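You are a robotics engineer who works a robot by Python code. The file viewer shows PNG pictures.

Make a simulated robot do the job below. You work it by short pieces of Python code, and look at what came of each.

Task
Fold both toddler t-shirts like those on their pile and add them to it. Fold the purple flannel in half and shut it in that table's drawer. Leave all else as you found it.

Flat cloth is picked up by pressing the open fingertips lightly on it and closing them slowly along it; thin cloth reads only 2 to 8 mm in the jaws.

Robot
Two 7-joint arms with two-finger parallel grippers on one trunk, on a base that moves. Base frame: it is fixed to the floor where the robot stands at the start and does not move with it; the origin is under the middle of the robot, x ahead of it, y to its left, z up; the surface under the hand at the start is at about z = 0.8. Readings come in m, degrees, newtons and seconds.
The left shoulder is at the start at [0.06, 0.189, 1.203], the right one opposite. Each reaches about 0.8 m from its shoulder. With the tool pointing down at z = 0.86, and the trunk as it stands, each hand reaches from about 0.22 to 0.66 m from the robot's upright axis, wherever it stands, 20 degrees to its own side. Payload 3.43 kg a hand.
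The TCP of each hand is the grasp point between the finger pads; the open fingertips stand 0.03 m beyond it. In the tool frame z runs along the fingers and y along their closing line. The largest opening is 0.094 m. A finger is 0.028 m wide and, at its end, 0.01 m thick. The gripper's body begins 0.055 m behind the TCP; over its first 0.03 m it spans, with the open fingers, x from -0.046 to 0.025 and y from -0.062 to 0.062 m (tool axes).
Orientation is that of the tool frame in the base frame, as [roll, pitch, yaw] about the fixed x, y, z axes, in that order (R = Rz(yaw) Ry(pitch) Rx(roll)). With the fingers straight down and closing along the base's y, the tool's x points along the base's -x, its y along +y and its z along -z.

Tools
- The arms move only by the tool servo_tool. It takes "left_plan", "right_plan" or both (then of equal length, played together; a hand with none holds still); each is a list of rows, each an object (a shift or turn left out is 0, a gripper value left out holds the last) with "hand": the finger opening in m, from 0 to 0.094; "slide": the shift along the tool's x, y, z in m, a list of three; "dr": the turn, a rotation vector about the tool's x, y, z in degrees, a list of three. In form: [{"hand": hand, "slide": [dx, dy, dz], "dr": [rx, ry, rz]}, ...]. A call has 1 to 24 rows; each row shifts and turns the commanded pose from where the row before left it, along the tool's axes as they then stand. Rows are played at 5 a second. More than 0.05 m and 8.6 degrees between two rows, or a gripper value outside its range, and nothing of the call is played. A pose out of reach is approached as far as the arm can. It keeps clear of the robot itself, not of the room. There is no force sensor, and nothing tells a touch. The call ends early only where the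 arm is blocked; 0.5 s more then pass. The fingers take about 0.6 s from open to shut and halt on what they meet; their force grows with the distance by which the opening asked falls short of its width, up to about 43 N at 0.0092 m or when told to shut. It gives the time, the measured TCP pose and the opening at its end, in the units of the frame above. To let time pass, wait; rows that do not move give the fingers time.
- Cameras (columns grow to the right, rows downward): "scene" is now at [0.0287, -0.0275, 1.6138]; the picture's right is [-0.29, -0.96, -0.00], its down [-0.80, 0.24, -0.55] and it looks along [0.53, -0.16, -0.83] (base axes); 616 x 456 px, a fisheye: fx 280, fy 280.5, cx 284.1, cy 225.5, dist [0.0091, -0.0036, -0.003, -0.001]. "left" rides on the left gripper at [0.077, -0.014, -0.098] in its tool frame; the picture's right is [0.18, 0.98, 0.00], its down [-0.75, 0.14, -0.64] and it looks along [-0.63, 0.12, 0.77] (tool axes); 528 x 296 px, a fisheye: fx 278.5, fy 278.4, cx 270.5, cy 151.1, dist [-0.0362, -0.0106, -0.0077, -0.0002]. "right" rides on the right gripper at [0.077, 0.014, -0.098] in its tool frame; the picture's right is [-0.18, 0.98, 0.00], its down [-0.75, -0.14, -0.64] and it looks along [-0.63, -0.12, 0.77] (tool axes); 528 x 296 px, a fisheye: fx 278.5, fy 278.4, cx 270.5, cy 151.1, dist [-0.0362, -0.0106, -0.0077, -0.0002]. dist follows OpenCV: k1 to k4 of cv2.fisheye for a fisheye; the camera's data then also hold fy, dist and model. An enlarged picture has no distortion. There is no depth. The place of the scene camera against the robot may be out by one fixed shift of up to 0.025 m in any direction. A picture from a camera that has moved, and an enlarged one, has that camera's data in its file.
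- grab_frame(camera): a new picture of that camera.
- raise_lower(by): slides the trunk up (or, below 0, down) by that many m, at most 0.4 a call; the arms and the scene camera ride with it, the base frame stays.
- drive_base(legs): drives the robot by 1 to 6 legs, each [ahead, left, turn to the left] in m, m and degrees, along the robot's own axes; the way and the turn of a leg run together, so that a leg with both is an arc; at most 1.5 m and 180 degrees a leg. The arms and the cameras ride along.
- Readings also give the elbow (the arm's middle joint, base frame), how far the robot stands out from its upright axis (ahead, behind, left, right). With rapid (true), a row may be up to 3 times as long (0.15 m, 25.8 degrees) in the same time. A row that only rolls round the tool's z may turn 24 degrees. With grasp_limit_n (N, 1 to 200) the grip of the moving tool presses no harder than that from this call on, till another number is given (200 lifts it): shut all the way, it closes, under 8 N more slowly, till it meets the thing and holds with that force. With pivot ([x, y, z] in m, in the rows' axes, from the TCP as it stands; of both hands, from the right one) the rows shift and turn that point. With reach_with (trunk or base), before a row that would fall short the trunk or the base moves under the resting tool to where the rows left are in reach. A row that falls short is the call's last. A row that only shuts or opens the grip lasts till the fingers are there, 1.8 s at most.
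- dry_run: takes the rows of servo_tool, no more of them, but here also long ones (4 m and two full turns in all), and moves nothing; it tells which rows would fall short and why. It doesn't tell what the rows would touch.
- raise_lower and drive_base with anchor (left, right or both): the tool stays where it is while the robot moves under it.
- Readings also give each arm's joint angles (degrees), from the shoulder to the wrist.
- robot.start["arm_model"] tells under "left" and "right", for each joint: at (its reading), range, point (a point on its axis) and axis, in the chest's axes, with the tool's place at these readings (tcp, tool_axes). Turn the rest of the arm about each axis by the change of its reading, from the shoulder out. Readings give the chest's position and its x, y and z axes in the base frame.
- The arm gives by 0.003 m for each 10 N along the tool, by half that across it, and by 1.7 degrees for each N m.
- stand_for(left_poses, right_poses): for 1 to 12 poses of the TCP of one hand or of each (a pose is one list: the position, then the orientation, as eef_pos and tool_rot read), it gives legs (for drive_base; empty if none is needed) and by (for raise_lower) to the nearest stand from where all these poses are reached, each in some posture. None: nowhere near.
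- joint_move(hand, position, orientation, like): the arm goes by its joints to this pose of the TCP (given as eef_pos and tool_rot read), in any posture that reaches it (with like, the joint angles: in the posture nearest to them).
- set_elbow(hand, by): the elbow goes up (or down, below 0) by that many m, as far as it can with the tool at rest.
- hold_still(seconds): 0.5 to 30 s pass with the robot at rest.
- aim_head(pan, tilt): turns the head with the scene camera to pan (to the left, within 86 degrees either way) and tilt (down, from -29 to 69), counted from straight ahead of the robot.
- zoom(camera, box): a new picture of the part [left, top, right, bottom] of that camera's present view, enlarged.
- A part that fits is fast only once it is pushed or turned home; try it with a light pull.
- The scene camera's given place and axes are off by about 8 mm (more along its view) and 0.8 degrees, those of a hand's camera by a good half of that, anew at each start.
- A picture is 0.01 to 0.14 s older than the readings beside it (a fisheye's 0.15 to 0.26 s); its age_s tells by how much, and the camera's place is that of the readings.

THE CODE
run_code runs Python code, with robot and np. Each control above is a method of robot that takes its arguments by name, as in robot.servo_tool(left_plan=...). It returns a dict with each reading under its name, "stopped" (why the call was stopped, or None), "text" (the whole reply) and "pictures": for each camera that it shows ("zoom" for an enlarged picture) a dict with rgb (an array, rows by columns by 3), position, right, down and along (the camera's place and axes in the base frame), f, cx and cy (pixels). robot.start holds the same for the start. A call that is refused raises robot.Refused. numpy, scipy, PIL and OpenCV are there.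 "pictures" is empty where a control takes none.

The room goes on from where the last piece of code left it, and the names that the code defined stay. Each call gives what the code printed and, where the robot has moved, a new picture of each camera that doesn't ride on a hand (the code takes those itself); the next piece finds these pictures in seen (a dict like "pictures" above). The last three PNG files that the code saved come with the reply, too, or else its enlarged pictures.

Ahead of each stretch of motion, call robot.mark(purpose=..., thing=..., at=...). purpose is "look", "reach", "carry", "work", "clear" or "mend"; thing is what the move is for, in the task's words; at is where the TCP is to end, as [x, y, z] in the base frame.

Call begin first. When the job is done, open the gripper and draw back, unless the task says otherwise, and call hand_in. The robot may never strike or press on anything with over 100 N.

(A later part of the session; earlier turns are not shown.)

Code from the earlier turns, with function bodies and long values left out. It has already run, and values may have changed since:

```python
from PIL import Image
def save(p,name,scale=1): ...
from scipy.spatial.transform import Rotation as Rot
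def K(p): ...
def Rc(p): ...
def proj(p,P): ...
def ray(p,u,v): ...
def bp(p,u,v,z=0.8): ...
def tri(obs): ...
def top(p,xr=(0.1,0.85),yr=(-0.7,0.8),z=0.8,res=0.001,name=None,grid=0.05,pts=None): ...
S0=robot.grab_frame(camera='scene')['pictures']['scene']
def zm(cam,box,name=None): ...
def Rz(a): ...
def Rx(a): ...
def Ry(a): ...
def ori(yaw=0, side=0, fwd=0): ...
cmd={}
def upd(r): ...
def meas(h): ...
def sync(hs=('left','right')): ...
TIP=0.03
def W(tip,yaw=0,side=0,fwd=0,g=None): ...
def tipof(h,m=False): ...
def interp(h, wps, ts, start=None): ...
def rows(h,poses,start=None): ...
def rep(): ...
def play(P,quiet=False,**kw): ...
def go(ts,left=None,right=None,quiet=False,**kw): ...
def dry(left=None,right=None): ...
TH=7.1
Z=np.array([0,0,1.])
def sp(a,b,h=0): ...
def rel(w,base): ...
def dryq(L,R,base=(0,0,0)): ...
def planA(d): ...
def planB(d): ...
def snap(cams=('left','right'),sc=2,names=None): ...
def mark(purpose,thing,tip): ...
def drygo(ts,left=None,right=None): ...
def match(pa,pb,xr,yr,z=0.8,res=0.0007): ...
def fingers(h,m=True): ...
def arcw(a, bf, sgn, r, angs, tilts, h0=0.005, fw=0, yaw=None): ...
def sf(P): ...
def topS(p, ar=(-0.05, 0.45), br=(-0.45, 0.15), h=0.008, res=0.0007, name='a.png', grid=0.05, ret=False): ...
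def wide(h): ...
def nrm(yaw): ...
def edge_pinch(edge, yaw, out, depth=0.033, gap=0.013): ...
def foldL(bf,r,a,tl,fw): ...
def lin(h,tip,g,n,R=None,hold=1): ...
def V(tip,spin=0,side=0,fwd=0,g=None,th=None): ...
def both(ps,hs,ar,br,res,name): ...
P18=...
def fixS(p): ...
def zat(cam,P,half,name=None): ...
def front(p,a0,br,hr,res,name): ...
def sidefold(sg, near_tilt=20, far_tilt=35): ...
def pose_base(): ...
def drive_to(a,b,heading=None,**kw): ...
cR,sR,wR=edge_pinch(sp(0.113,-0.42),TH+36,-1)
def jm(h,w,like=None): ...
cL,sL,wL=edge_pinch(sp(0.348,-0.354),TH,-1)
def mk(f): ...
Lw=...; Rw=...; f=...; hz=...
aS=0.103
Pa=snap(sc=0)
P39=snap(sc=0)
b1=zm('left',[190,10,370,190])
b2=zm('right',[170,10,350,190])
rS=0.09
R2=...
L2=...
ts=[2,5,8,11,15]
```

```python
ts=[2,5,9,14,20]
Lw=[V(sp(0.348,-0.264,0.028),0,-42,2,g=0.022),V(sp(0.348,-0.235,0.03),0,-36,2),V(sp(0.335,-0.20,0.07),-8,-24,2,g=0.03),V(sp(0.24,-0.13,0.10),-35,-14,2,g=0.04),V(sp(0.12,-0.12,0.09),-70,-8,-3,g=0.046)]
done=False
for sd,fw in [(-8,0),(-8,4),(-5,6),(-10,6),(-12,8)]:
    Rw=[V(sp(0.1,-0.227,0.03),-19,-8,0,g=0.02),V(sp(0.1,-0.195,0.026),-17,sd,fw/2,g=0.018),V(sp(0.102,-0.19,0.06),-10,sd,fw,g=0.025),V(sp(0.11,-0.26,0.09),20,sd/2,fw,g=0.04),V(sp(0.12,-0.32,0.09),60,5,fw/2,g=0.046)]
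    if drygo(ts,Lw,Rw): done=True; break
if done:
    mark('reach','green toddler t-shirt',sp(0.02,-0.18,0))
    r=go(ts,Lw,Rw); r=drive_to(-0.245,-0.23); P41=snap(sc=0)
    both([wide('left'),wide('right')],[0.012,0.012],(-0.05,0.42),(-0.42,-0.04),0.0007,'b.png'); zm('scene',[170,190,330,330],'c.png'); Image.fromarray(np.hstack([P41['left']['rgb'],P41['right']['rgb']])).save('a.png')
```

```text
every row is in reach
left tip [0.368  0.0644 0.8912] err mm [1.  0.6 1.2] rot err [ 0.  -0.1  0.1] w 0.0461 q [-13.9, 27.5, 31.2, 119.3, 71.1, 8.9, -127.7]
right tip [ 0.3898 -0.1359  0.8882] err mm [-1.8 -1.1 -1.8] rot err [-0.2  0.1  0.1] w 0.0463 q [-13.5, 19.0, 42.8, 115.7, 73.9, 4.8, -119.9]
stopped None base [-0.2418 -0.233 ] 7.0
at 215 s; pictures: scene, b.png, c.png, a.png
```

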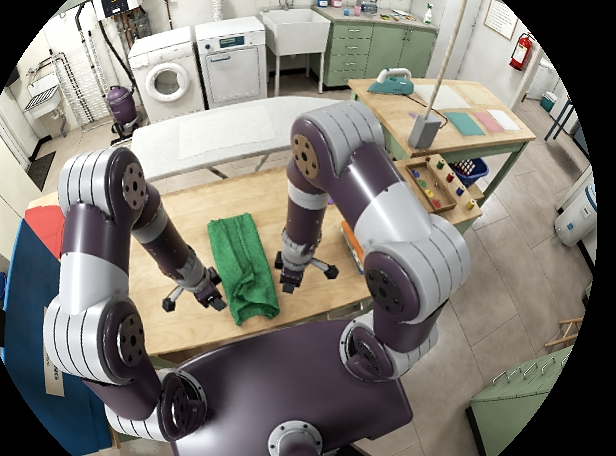

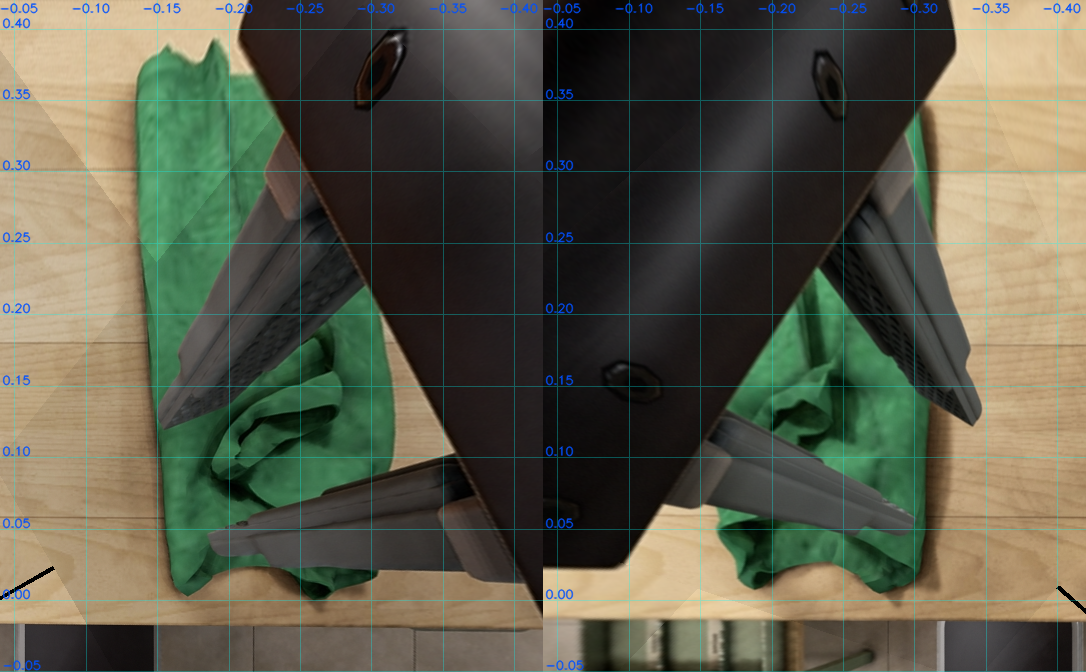

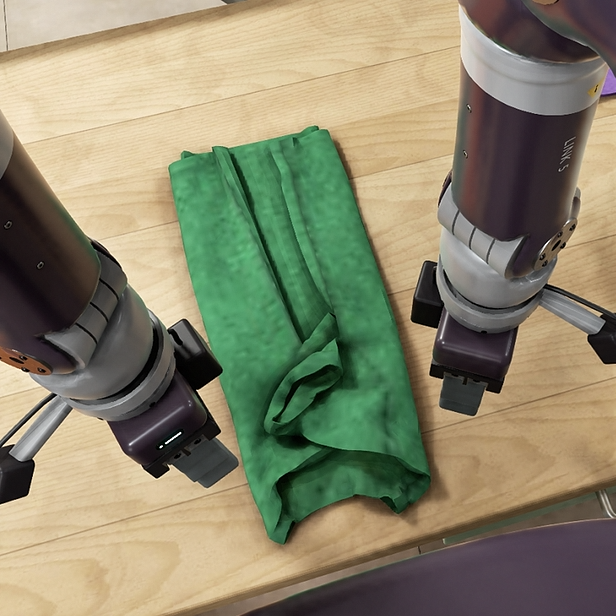

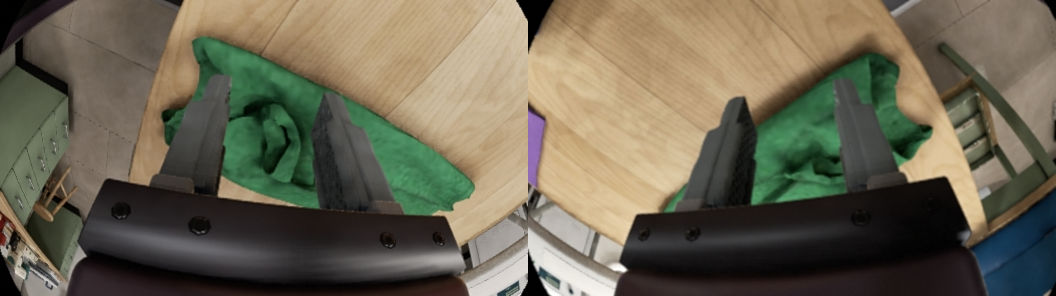

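```python
g1=fixS(zm('scene',[222,275,287,335],'a.png')); gl=zat('left',sp(0.08,-0.22,0.02),70,'b.png'); gr=zat('right',sp(0.06,-0.24,0.02),80,'c.png')
```

```text
left (246, 126) [176, 55, 316, 195]
right (343, 130) [262, 49, 422, 209]
at 215 s; pictures: a.png, b.png, c.png
```

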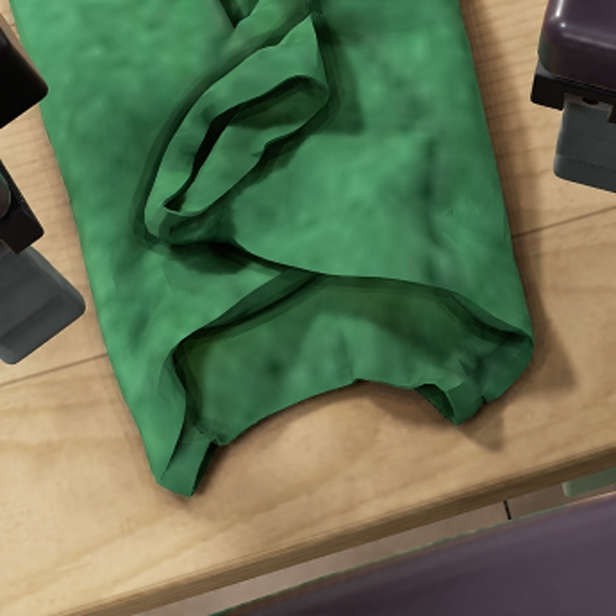

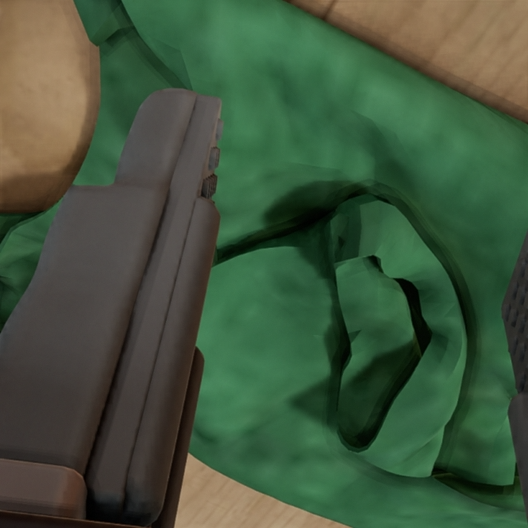

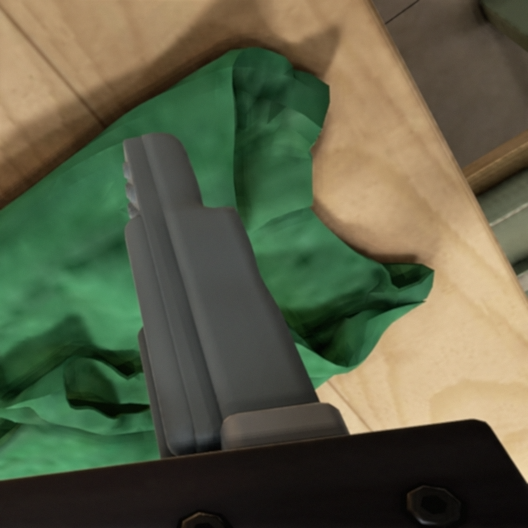

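```python
for nm,obs in [('cuff far',[(g1,324,88),(gl,355,450)]),('cuff near',[(g1,166,210),(gl,372,257)]),('underarm',[(g1,310,14),(gl,432,476)]),('neckL',[(g1,191,495),(gr,432,270)]),('neckR',[(g1,458,423),(gr,328,86)]),('shR',[(g1,532,340),(gr,243,49)]),('archL',[(g1,175,355),(gr,348,369)])]:
    X,e=tri(obs); print(nm,sf(X),np.round(e,4))
topS(g1,(-0.03,0.2),(-0.35,-0.11),h=0.012,res=0.0003,name='a.png',grid=0.02)
```

```text
cuff far [ 0.1182 -0.2493  0.0349] [0.005 0.005]
cuff near [ 0.0891 -0.1869  0.0346] [0.0033 0.0033]
underarm [ 0.1469 -0.2511  0.0308] [0.0027 0.0027]
neckL [ 0.0038 -0.1714 -0.0045] [0.0035 0.0035]
neckR [ 0.0007 -0.2643 -0.0068] [0.0036 0.0036]
shR [ 0.016  -0.2969  0.0034] [0.0017 0.0017]
archL [ 0.044  -0.1783  0.0234] [0.0045 0.0045]
at 215 s; pictures: a.png
```

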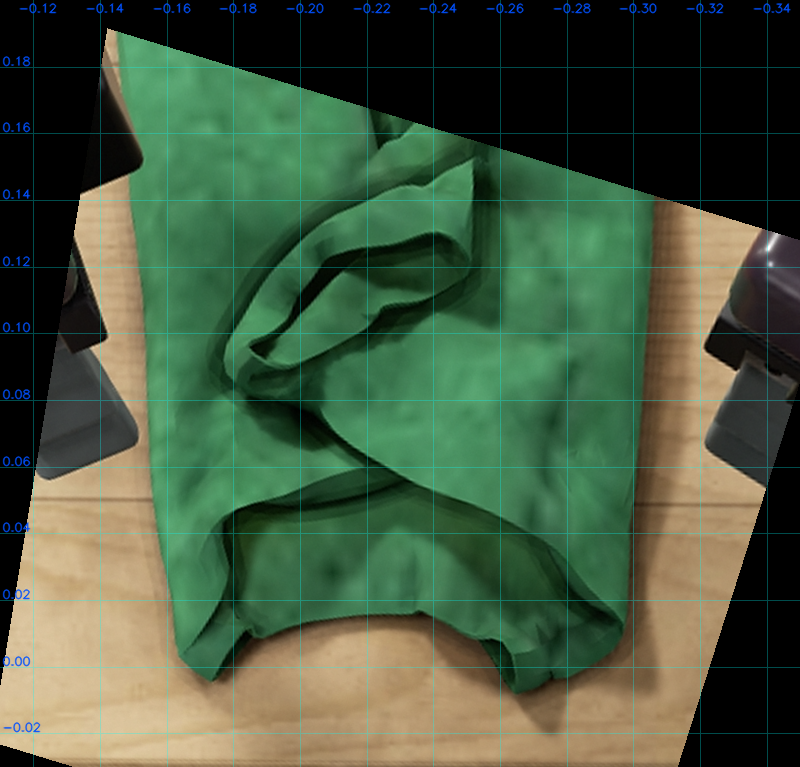

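```python
print(sf(tipof('left')),sf(tipof('right')))
ts=[5,8,14,17,24]
Lw=[V(sp(0.082,-0.238,0.06),-62,-12,0,g=0.012),V(sp(0.087,-0.24,0.025),-60,-12,0,g=0.006),V(sp(0.148,-0.195,0.022),-60,-10,0),V(sp(0.145,-0.185,0.055),-66,-9,0,g=0.015),V(sp(0.02,-0.172,0.055),-90,-7,0,g=0.056)]
Rw=[V(sp(0.06,-0.355,0.09),70,10,0),V(sp(0.055,-0.355,0.085),76,10,0),V(sp(0.04,-0.335,0.075),85,9,0),V(sp(0.03,-0.315,0.065),88,8,0,g=0.05),V(sp(0.02,-0.285,0.055),90,7,0,g=0.056)]
if drygo(ts,Lw,Rw):
    mark('work','green toddler t-shirt',Lw[2][0])
    r=go(ts,Lw,Rw); P42=snap(sc=0)
    both([wide('left'),wide('right')],[0.01,0.01],(-0.04,0.2),(-0.36,-0.1),0.0004,'b.png'); zm('scene',[190,200,310,330],'c.png'); Image.fromarray(np.hstack([P42['left']['rgb'],P42['right']['rgb']])).save('a.png')
```

```text
[ 0.0715 -0.1414  0.0899] [ 0.0653 -0.343   0.0898]
every row is in reach
left tip [2.722e-01 2.000e-04 8.558e-01] err mm [-1.9  0.4  0.8] rot err [-0.   0.  -0.1] w 0.0565 q [-26.3, 2.5, 75.4, 98.0, 81.2, 6.2, -144.7]
right tip [ 0.2887 -0.111   0.8553] err mm [0.6 1.2 0.3] rot err [ 0.3 -0.2  0.3] w 0.0566 q [-27.9, 2.2, 76.3, 96.1, 74.3, 6.7, -136.4]
at 220 s; pictures: scene, b.png, c.png, a.png
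```

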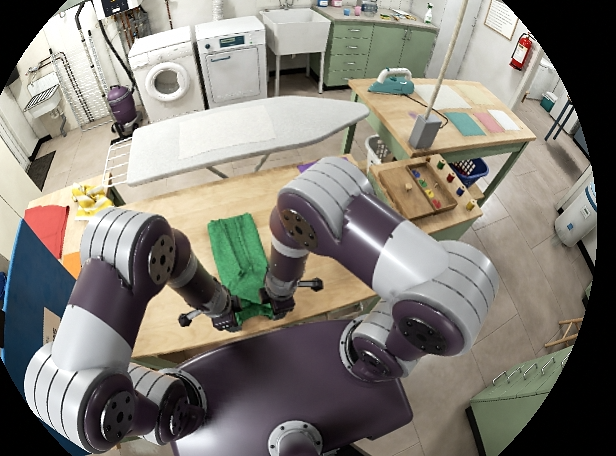

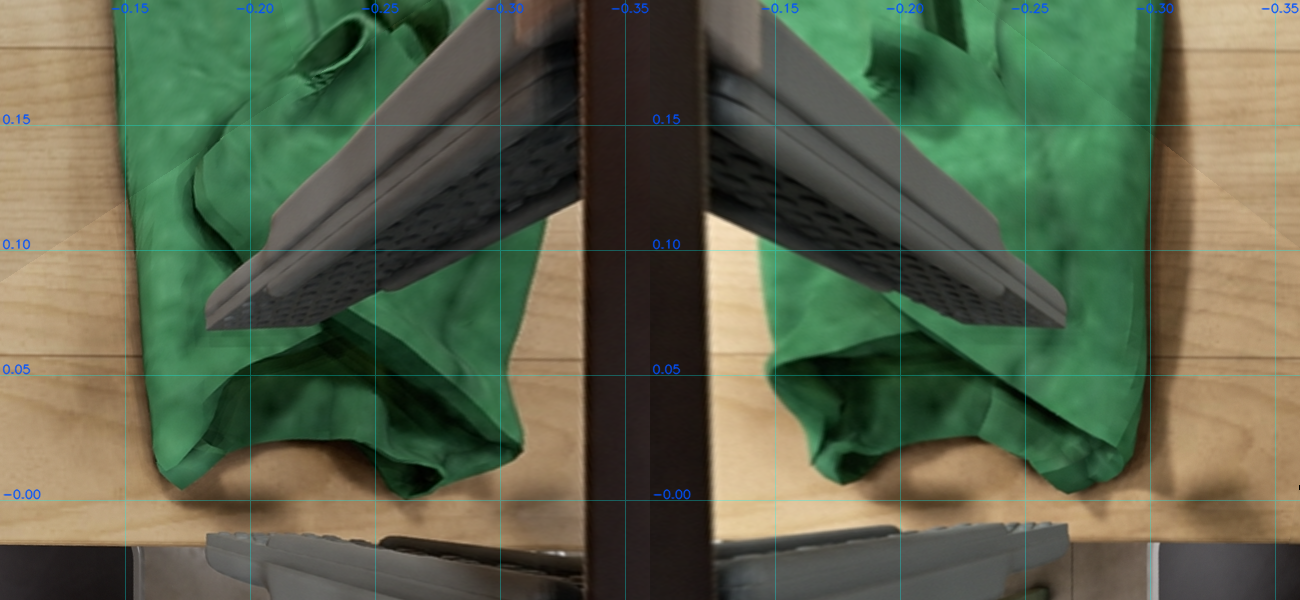

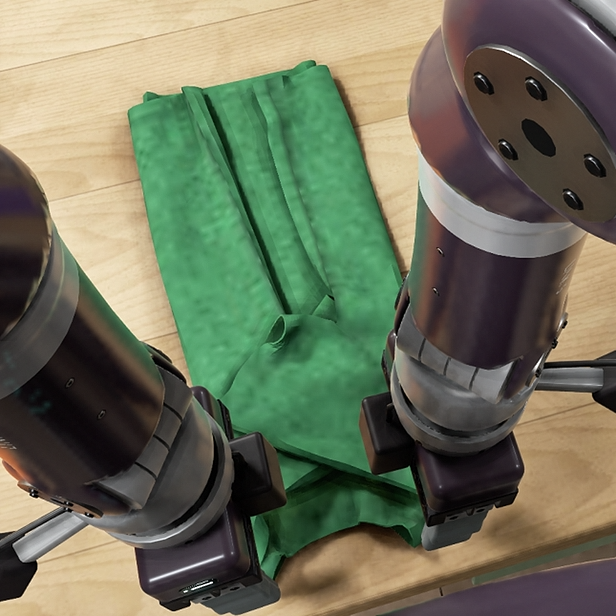

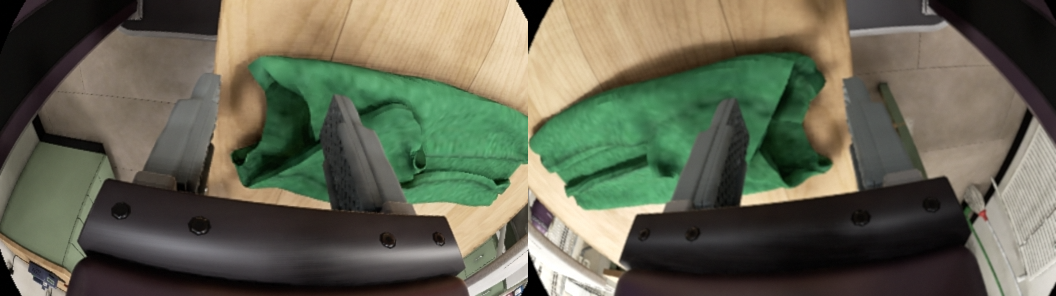

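```python
Lw=[V(sp(0.021,-0.174,0.028),-90,-4,1,g=0.05),V(sp(0.021,-0.174,0.0018),-90,-2,2.5)]
Rw=[V(sp(0.021,-0.282,0.028),90,4,1,g=0.05),V(sp(0.021,-0.282,0.0012),90,2,2.5)]
if drygo([3,7],Lw,Rw):
    mark('reach','green toddler t-shirt',Lw[-1][0])
    r=go([3,7],Lw,Rw); Pa=snap(sc=0)
    r=play({'left':lin('left',sp(0.033,-0.174,0.002),0,7),'right':lin('right',sp(0.033,-0.282,0.0015),0,7)}); P43=snap(sc=0)
    Image.fromarray(np.vstack([np.hstack([Pa['left']['rgb'],Pa['right']['rgb']]),np.hstack([P43['left']['rgb'],P43['right']['rgb']])])).save('a.png')
    b1=zm('left',[190,10,370,190]); b2=zm('right',[170,10,350,190]); Image.fromarray(np.hstack([b1['rgb'],b2['rgb']])).save('b.png')
    g1=fixS(zm('scene',[190,200,310,330])); topS(g1,(0.05,0.42),(-0.36,-0.1),h=0.008,res=0.0006,name='c.png')
```

```text
every row is in reach
left tip [ 0.2719 -0.002   0.8031] err mm [-3.6  0.1  1.2] rot err [ 0.  -0.3  0. ] w 0.0504 q [-32.5, 7.3, 88.3, 80.9, 83.7, 0.2, -141.1]
right tip [ 0.2883 -0.1064  0.8035] err mm [-0.7  2.7  2.2] rot err [ 0.2 -0.6  0.1] w 0.05 q [-34.6, 9.3, 86.4, 80.6, 76.8, 0.0, -132.2]
left tip [0.2841 0.0013 0.8044] err mm [-3.3  1.9  2.3] rot err [ 0.  -0.3 -0.1] w 0.0077 q [-31.1, 10.8, 83.7, 82.1, 82.5, 0.3, -141.4]
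right tip [ 0.2989 -0.1066  0.8051] err mm [-1.8  1.   3.5] rot err [ 0.4 -0.3  0.1] w 0.0086 q [-32.9, 12.2, 82.4, 81.6, 75.5, 0.5, -132.6]
at 224 s; pictures: scene, a.png, b.png, c.png
```

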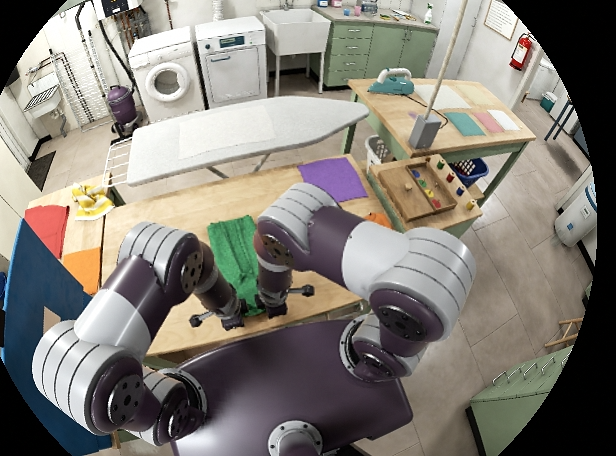

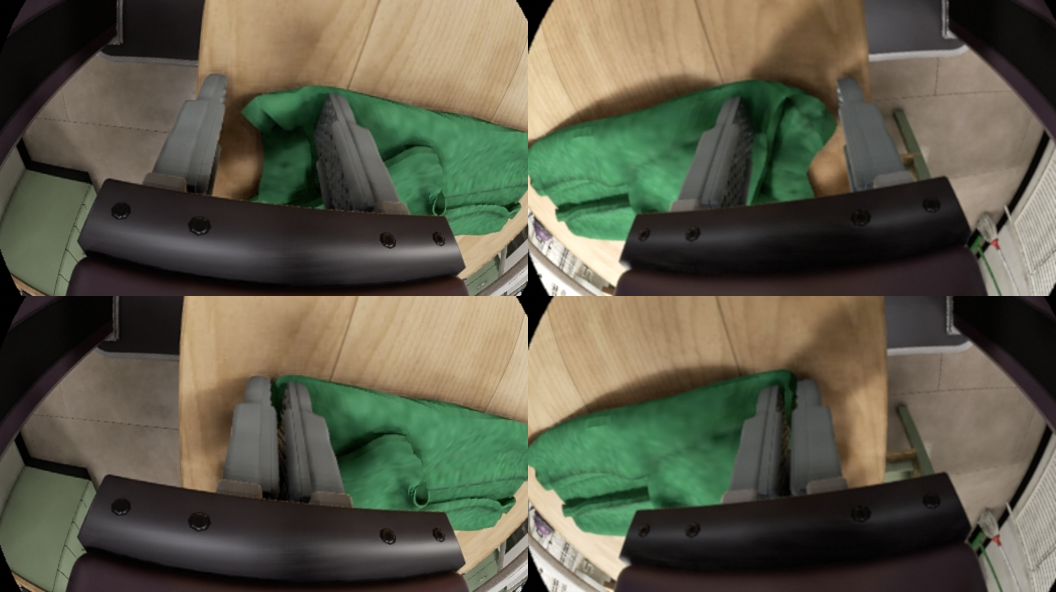

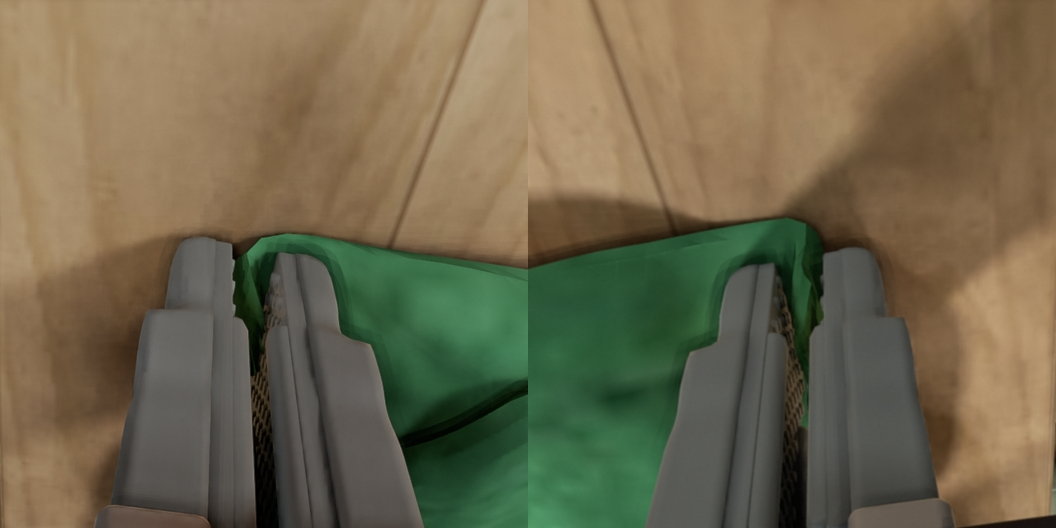

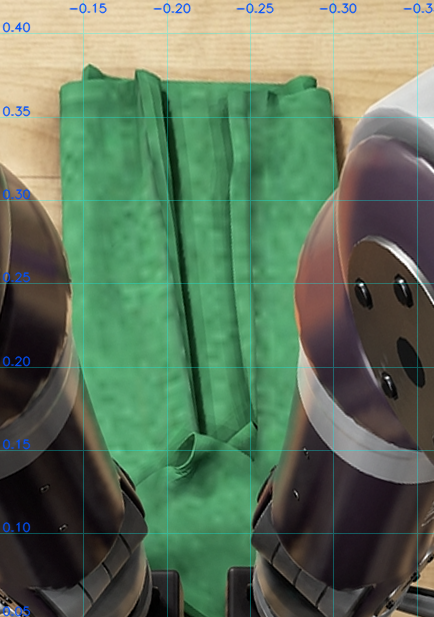

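```python
pts=[(0.045,0.035,3,1,0.1),(0.10,0.08,5,0,0.3),(0.185,0.10,8,0,0.6),(0.27,0.08,10,0,0.9),(0.335,0.042,10,0,1)]
Lw=[V(sp(a,-0.174+0.014*k,h),-90,-s,f) for a,h,s,f,k in pts]; Rw=[V(sp(a,-0.282+0.007*k,h),90,s,f) for a,h,s,f,k in pts]
ts=[3,7,11,15,19]
if drygo(ts,Lw,Rw):
    mark('work','green toddler t-shirt',Lw[-1][0])
    r=go(ts,Lw,Rw); P44=snap(sc=0)
    both([wide('left'),wide('right')],[0.012,0.012],(0.1,0.45),(-0.37,-0.07),0.0006,'b.png'); zm('scene',[195,190,295,290],'c.png'); Image.fromarray(np.hstack([P44['left']['rgb'],P44['right']['rgb']])).save('a.png')
```

```text
every row is in reach
left tip [0.5834 0.0511 0.8424] err mm [-1.9  0.4  0.5] rot err [ 0.1 -0.1  0. ] w 0.0037 q [-8.3, 80.1, -14.0, 73.1, 15.2, 40.3, -93.3]
right tip [ 0.6004 -0.0615  0.8438] err mm [1.  1.9 1.8] rot err [0.2 0.  0. ] w 0.0046 q [-11.7, 80.2, -11.6, 68.8, 15.1, 41.3, -89.6]
at 228 s; pictures: scene, b.png, c.png, a.png
```

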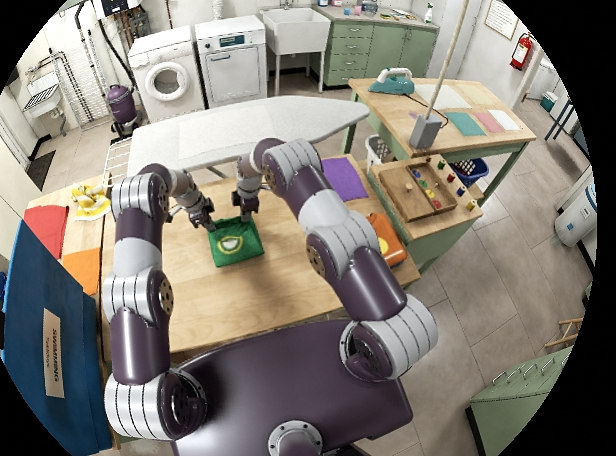

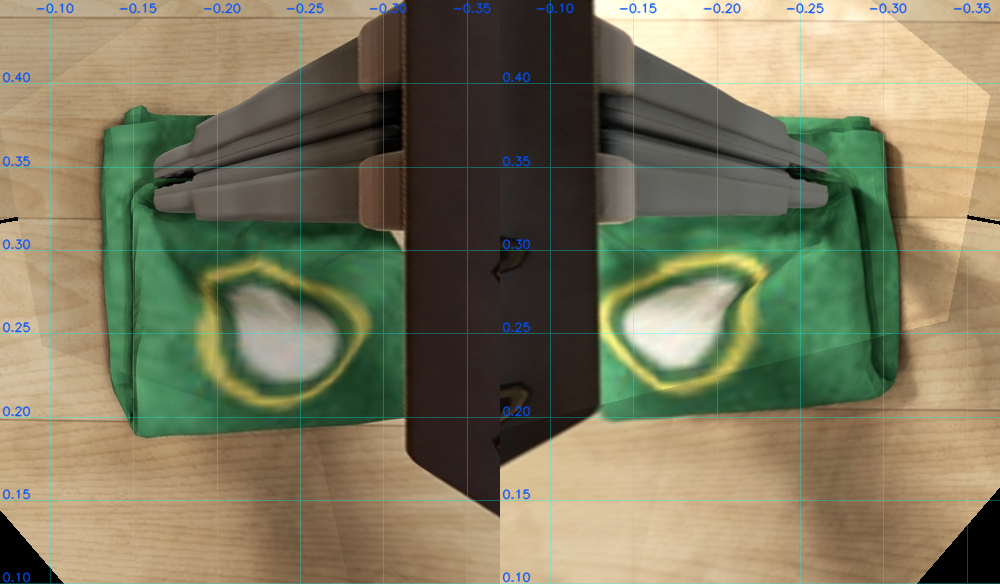

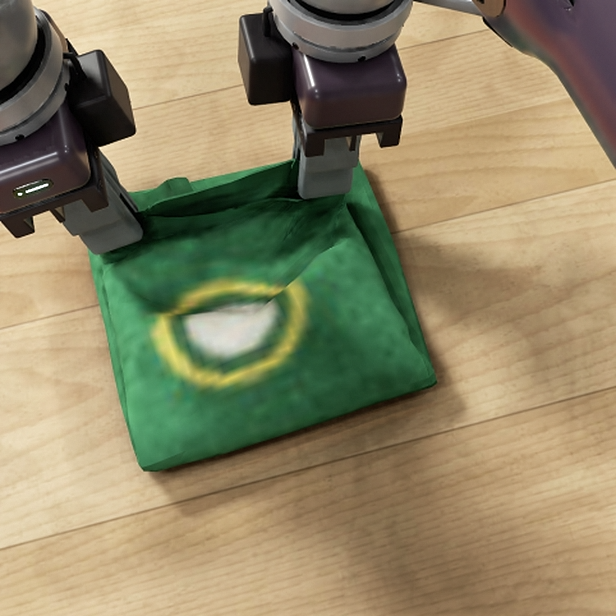

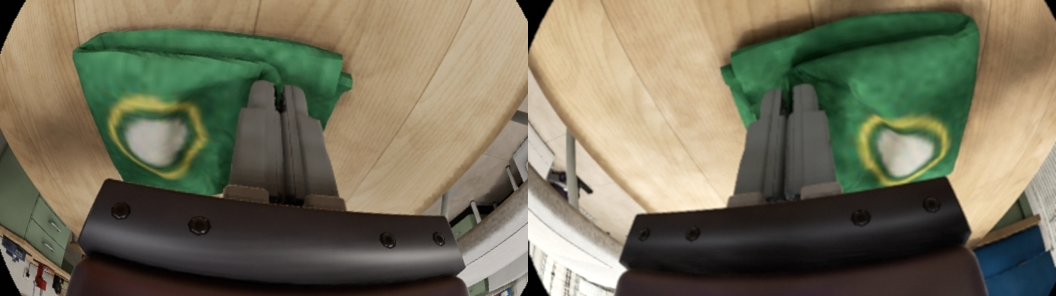

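```python
Lw=[V(sp(0.337,-0.158,0.03),-90,-10,0,g=0.003),V(sp(0.339,-0.158,0.028),-90,-10,2,g=0.024),V(sp(0.392,-0.156,0.025),-90,-8,9),V(sp(0.385,-0.15,0.07),-90,-9,9),V(sp(0.20,-0.16,0.085),-90,-6,3,g=0.052)]
Rw=[V(sp(0.333,-0.277,0.03),90,10,0,g=0.004),V(sp(0.335,-0.277,0.028),90,10,2,g=0.024),V(sp(0.39,-0.279,0.024),90,8,9),V(sp(0.383,-0.285,0.07),90,9,9),V(sp(0.21,-0.285,0.085),90,6,3,g=0.052)]
ts=[2,4,9,12,19]
if drygo(ts,Lw,Rw):
    r=go(ts,Lw,Rw); P45=snap(sc=0)
    both([wide('left'),wide('right')],[0.016,0.016],(0.1,0.45),(-0.37,-0.07),0.0006,'b.png'); zm('scene',[195,190,295,290],'c.png')
    b1=zm('left',[200,0,528,200]); b2=zm('right',[0,0,330,200]); Image.fromarray(np.hstack([b1['rgb'],b2['rgb']])).save('a.png')
```

```text
every row is in reach
left tip [0.4517 0.0353 0.8843] err mm [ 0.4  1.1 -0.7] rot err [ 0.3 -0.1  0.1] w 0.0519 q [-14.1, 52.0, -1.4, 113.2, 22.0, 12.7, -96.9]
right tip [ 0.4781 -0.0878  0.884 ] err mm [ 1.5  1.1 -1. ] rot err [ 0.  -0.1 -0. ] w 0.0518 q [-16.7, 52.0, 1.0, 107.7, 18.6, 15.1, -91.0]
at 233 s; pictures: scene, b.png, c.png, a.png
```

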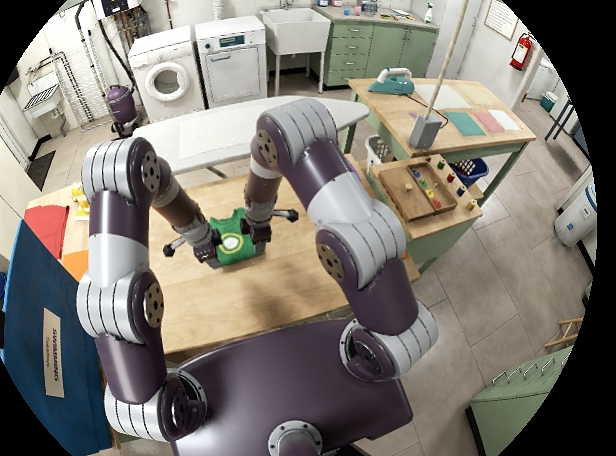

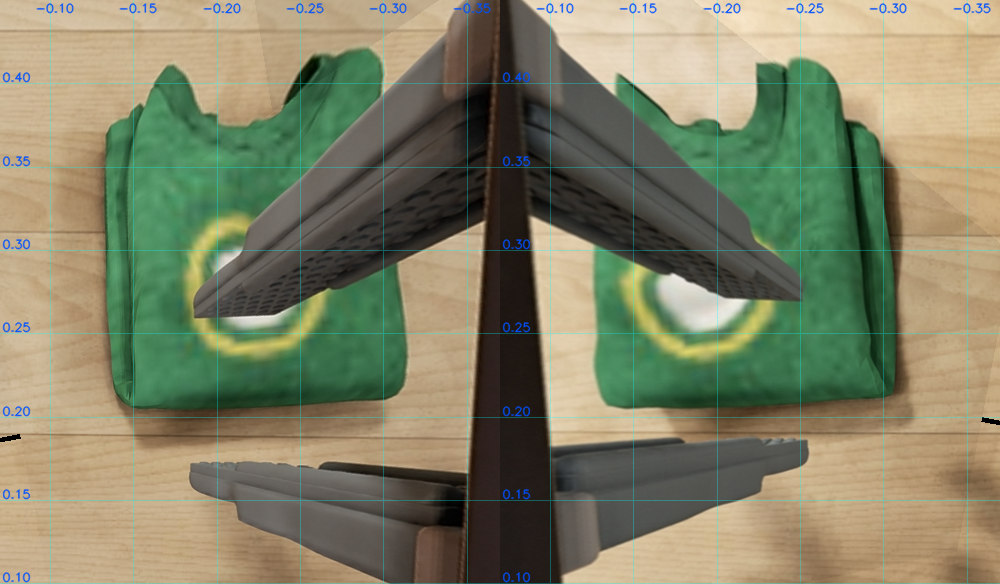

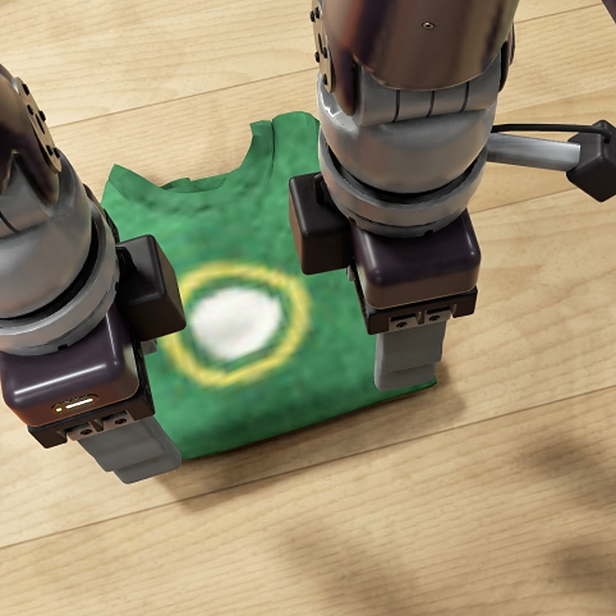

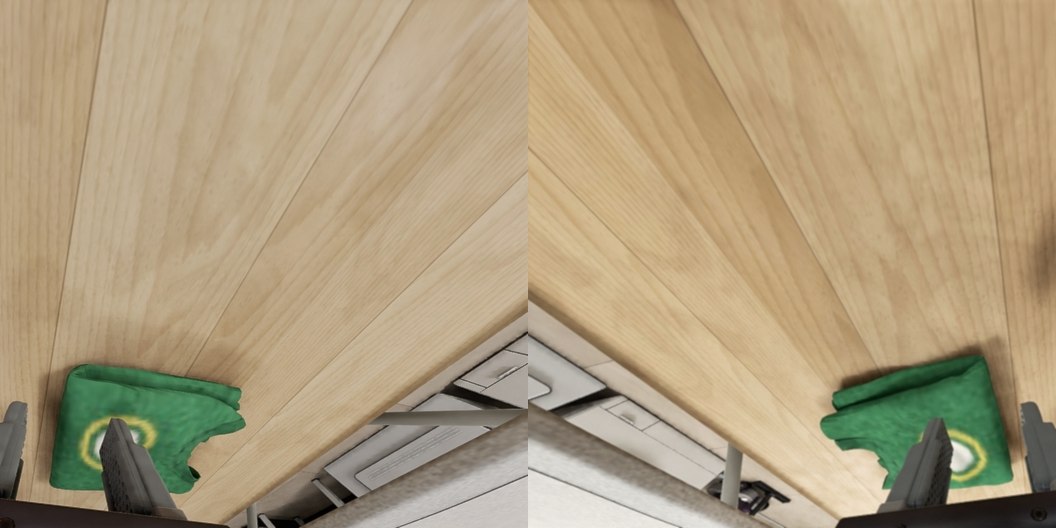

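```python
ps=[P43['left'],P43['right'],P41['left'],P41['right'],S0]
ims=[]
for p in [P43['left'],P43['right'],S0]:
    topS(p,(-1.8,0.6),(-1.8,0.6),h=-0.8,res=0.005,name='tmp.png',grid=0.2); ims.append(np.array(Image.open('tmp.png')))
Image.fromarray(np.hstack(ims)).save('a.png')
bP=-0.654
def layposes(sg,b): 
    return [V(sp(a,b,h),-sg*90,-sg*8,f) for a,h,f in [(0.24,0.27,25),(0.235,0.215,30),(0.16,0.18,38),(0.09,0.12,45),(0.065,0.085,50),(0.01,0.09,42),(0.0,0.16,25)]]
for ar in (-0.3,-0.34,-0.38,-0.42):
  for br in (-0.56,-0.65):
    q=sp(ar,br); print(ar,br,dryq(layposes(1,bP+0.056),layposes(-1,bP-0.056),(0,0,0)) if False else '',end='')
    x,y,h=pose_base()
    # express the stand relative to the present one
    Q=Rz(h-TH); f_=lambda w:[(np.array([x,y,0])+Q@(t-np.array([q[0],q[1],0])),Q@R,g) for t,R,g in w]
    print(dryq(f_(layposes(1,bP+0.056)),f_(layposes(-1,bP-0.056))))
```

```text
-0.3 -0.56 left hand would fall short: row 5, 6, 7 (row 5: the arm would meet the robot's body short by 0.02 m and 2.0 degrees | right hand would fall short: row 3, 4, 5, 6, 7 (row 3: joint 2, 7 at its end (1 is at the shoulder) short by 0.033 m and 3.0 degrees
-0.3 -0.65 left hand would fall short: row 5, 6, 7 (row 5: the arm would meet the robot's body short by 0.017 m and 2.0 degrees | right hand would fall short: row 3, 5, 6, 7 (row 3: joint 2 at its end (1 is at the shoulder) short by 0.029 m and 3.0 degrees
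-0.34 -0.56 left hand would fall short: row 6 (row 6: the arm would meet the robot's body short by 0.014 m and 2.0 degrees | right hand would fall short: row 3, 4, 5, 6, 7 (row 3: joint 2, 7 at its end (1 is at the shoulder) short by 0.009 m and 1.0 degrees
-0.34 -0.65 left hand would fall short: row 6 (row 6: the arm would meet the robot's body short by 0.012 m and 2.0 degrees | right hand would fall short: row 6 (row 6: the arm would meet the robot's body short by 0.009 m and 1.0 degrees
-0.38 -0.56 right hand would fall short: row 4, 5, 6, 7 (row 4: joint 3, 7 at its end (1 is at the shoulder) short by 0.082 m and 7.0 degrees
-0.38 -0.65 right hand would fall short: row 4 (row 4: joint 3 at its end (1 is at the shoulder) short by 0.079 m and 6.0 degrees
-0.42 -0.56 right hand would fall short: row 4, 5, 6, 7 (row 4: joint 3, 7 at its end (1 is at the shoulder) short by 0.065 m and 5.0 degrees
-0.42 -0.65 right hand would fall short: row 4 (row 4: joint 3 at its end (1 is at the shoulder) short by 0.055 m and 5.0 degrees
at 233 s; pictures: scene, tmp.png, a.png
```

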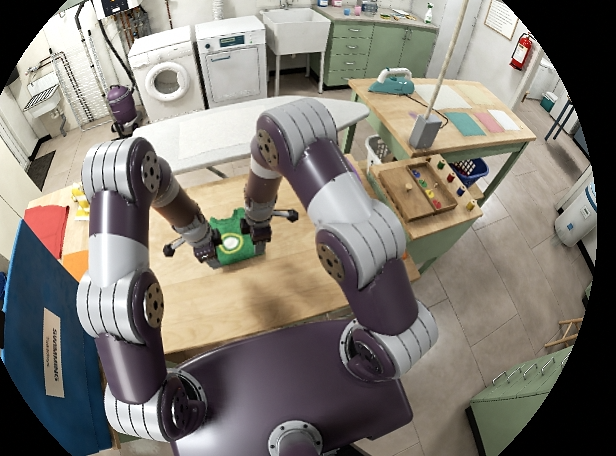

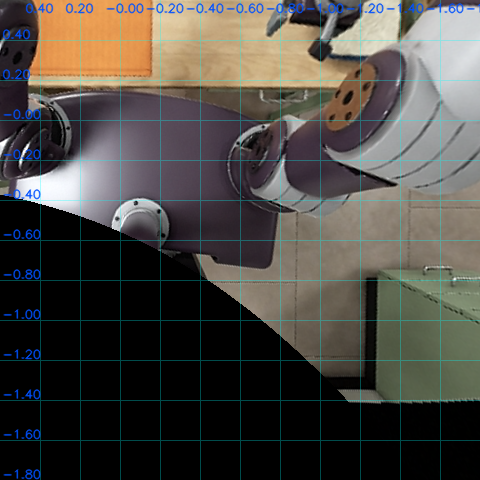

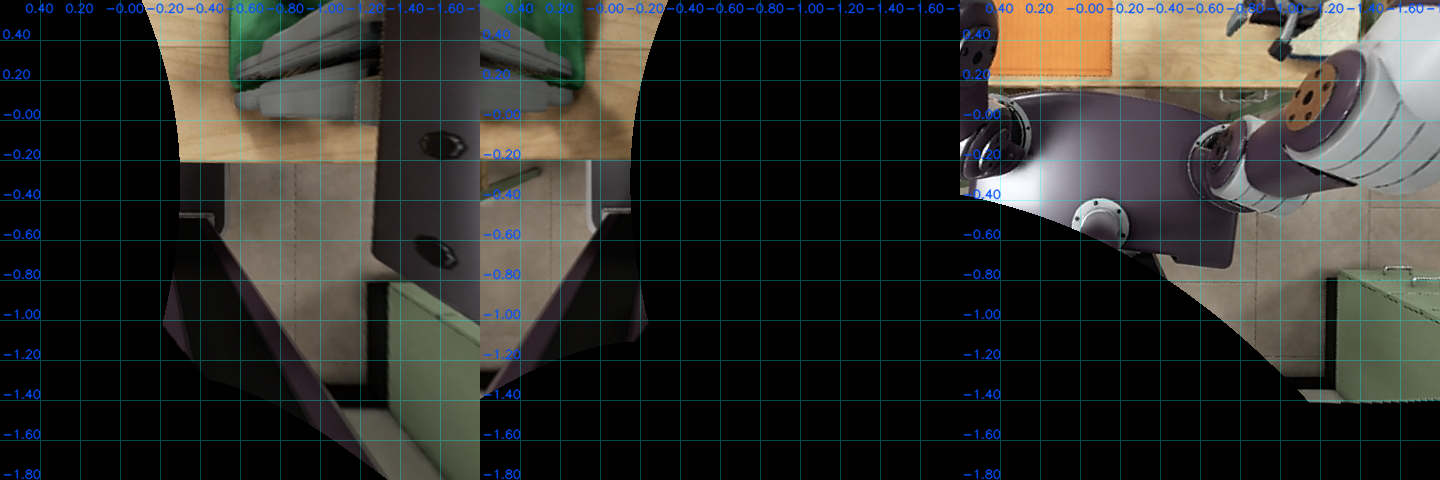

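```python
eL,eR=0.204,0.211
Lw=[V(sp(eL+0.012,-0.166,0.045),-90,-3,6,g=0.052),V(sp(eL+0.012,-0.166,0.0048),-90,-2,8)]
Rw=[V(sp(eR+0.012,-0.277,0.045),90,3,6,g=0.052),V(sp(eR+0.012,-0.277,0.0045),90,2,8)]
if drygo([3,8],Lw,Rw):
    mark('reach','green toddler t-shirt',Lw[-1][0])
    r=go([3,8],Lw,Rw); Pa=snap(sc=0)
    r=play({'left':lin('left',sp(eL+0.023,-0.166,0.004),0,8),'right':lin('right',sp(eR+0.023,-0.277,0.0035),0,8)}); P46=snap(sc=0)
    Image.fromarray(np.vstack([np.hstack([Pa['left']['rgb'],Pa['right']['rgb']]),np.hstack([P46['left']['rgb'],P46['right']['rgb']])])).save('a.png')
    b1=zm('left',[190,10,370,190]); b2=zm('right',[170,10,350,190]); Image.fromarray(np.hstack([b1['rgb'],b2['rgb']])).save('b.png')
```

```text
every row is in reach
left tip [0.4664 0.0305 0.8068] err mm [-1.4  0.7  2. ] rot err [-0.4  0.   0.1] w 0.0519 q [-17.1, 64.8, 0.3, 105.5, -5.4, 1.1, -67.4]
right tip [ 0.4887 -0.0774  0.8067] err mm [0.3 1.7 2.2] rot err [0.4 0.1 0.2] w 0.0518 q [-20.1, 64.3, 3.3, 99.7, -5.7, 4.4, -64.5]
left tip [0.4762 0.0316 0.8081] err mm [-2.6  0.5  4.1] rot err [-0.3 -0.  -0.1] w 0.0071 q [-16.7, 65.9, -1.1, 103.8, -0.7, 3.0, -72.4]
right tip [ 0.4997 -0.0758  0.808 ] err mm [0.4 1.8 4.5] rot err [0.7 0.2 0.3] w 0.0073 q [-19.4, 65.4, 2.1, 97.5, -0.9, 6.6, -69.8]
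at 238 s; pictures: scene, a.png, b.png
```

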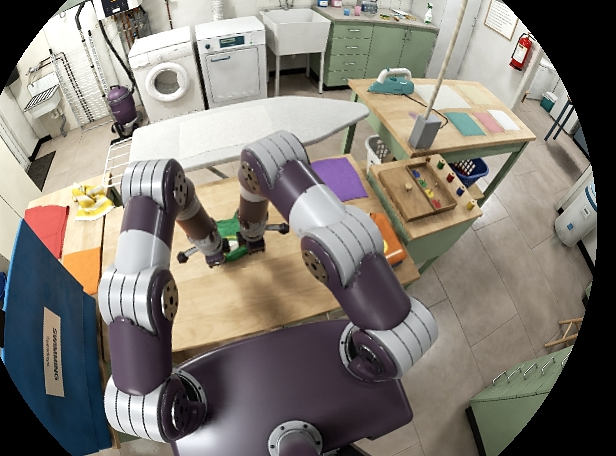

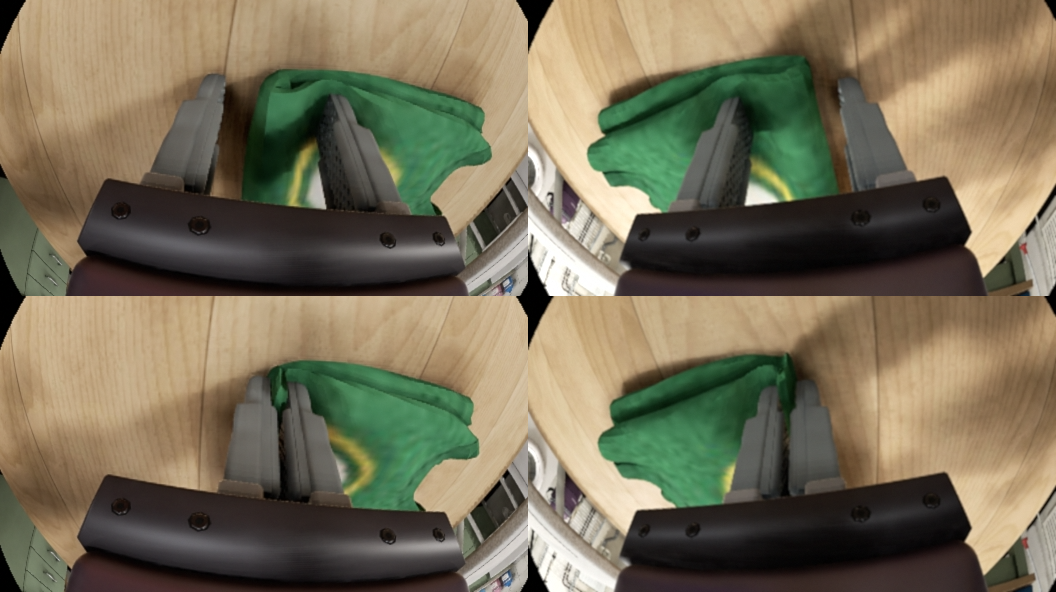

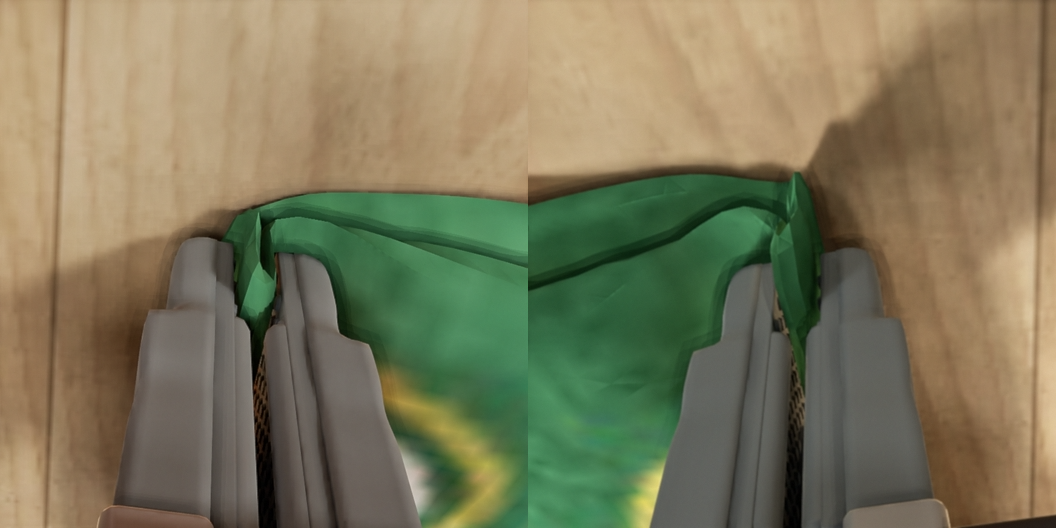

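```python
pts=[(0.238,0.05,3,10),(0.275,0.15,5,17),(0.33,0.265,6,26)]
Lw=[V(sp(a-0.002*(3-i),-0.165,h),-90,-s,f) for i,(a,h,s,f) in enumerate(pts)]; Rw=[V(sp(a+0.001*(3-i),-0.278,h),90,s,f) for i,(a,h,s,f) in enumerate(pts)]
ts=[3,8,14]
if drygo(ts,Lw,Rw):
    mark('carry','green toddler t-shirt',sp(0.065,-0.6,0.085))
    r=go(ts,Lw,Rw); P47=snap(sc=0)
    b1=zm('left',[120,0,420,200]); b2=zm('right',[110,0,410,200]); Image.fromarray(np.hstack([b1['rgb'],b2['rgb']])).save('a.png'); g1=fixS(zm('scene',[170,150,290,270],'c.png'))
    def emul(w,ar,br,hd=TH):
        x,y,h=pose_base(); q=sp(ar,br); Q=Rz(h-hd)
        return [(np.array([x,y,0])+Q@(t-np.array([q[0],q[1],0])),Q@R,g) for t,R,g in w]
    def lay(sg,b,fmax,sd): return [V(sp(a,b,h),-sg*90,-sg*sd,f) for a,h,f in [(0.245,0.23,27),(0.21,0.205,27+(fmax-27)*.25),(0.15,0.18,27+(fmax-27)*.5),(0.095,0.135,27+(fmax-27)*.75),(0.068,0.088,fmax),(0.015,0.088,fmax-8),(0.01,0.15,fmax-15)]]
    for ar in (-0.33,-0.37):
        for br in (-0.6,-0.654):
            for fmax,sd in [(35,6),(45,6),(45,3)]:
                print(ar,br,fmax,sd,end=' '); drygo([4,7,10,13,17,21,24],emul(lay(1,bP+0.0565,fmax,sd),ar,br),emul(lay(-1,bP-0.0565,fmax,sd),ar,br))
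```

```text
every row is in reach
left tip [0.5778 0.0469 1.0654] err mm [-1.   2.2  0.5] rot err [-0.2  0.3  0.1] w 0.0069 q [-13.3, 37.6, -8.8, 107.0, -1.1, 17.7, -74.1]
right tip [ 0.5965 -0.0658  1.065 ] err mm [0.9 0.8 0.1] rot err [0.6 0.4 0.4] w 0.0072 q [-16.3, 37.5, -5.7, 102.4, -3.4, 19.3, -69.8]
-0.33 -0.6 35 6 every row is in reach
-0.33 -0.6 45 6 every row is in reach
-0.33 -0.6 45 3 right hand would fall short: row 10 (row 10: joint 2 at its end (1 is at the shoulder); short by 0.009 m and 1.0 degrees; another posture of the arm reaches the last pose; with reach_with the robot looks for a place from which the rows are in reach)
-0.33 -0.654 35 6 every row is in reach
-0.33 -0.654 45 6 every row is in reach
-0.33 -0.654 45 3 every row is in reach
-0.37 -0.6 35 6 every row is in reach
-0.37 -0.6 45 6 every row is in reach
-0.37 -0.6 45 3 every row is in reach
-0.37 -0.654 35 6 every row is in reach
-0.37 -0.654 45 6 every row is in reach
-0.37 -0.654 45 3 every row is in reach
at 243 s; pictures: scene, a.png, c.png
```

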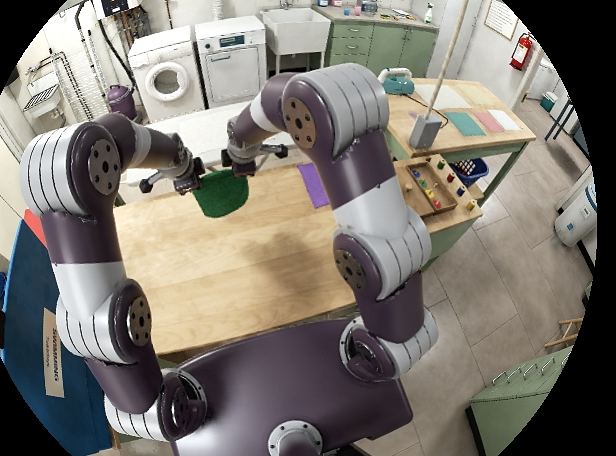

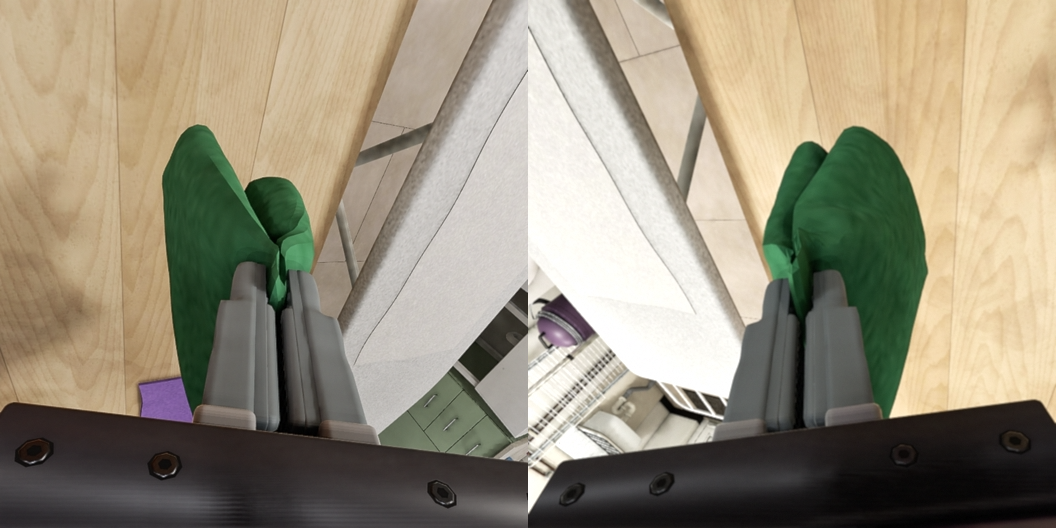

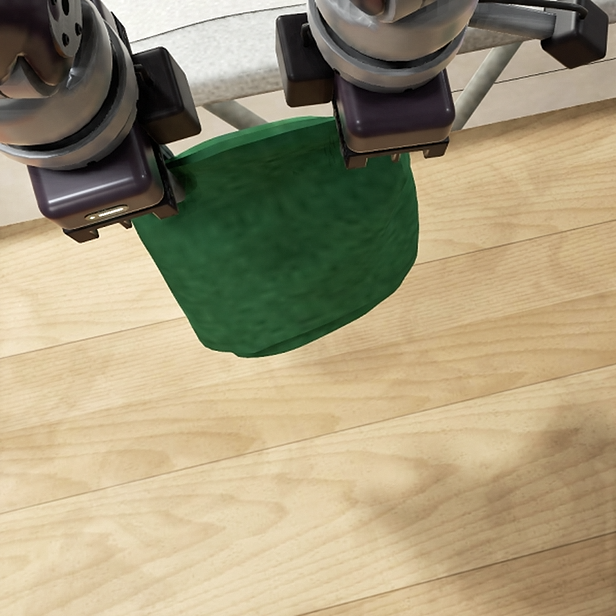

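```python
Sn=fixS(robot.grab_frame(camera='scene')['pictures']['scene'])
X,e=tri([(fixS(S0),409,115),(Sn,424,133),(P18['right'],400,185)]); print('pendant',sf(X),np.round(e,3))
r=drive_to(-0.35,-0.664); print(sf(tipof('left')),sf(tipof('right'))); P48=snap(sc=0)
gl=zm('left',[100,0,420,200]); gr=zm('right',[110,0,430,200]); Image.fromarray(np.hstack([gl['rgb'],gr['rgb']])).save('a.png'); g1=fixS(zm('scene',[170,150,300,290],'c.png'))
```

```text
pendant [ 0.5453 -1.1474  0.1015] [0.015 0.008 0.016]
stopped None base [-0.3482 -0.6657] 7.1
[ 0.2199 -0.5957  0.265 ] [ 0.2249 -0.7105  0.2658]
at 247 s; pictures: scene, a.png, c.png
```

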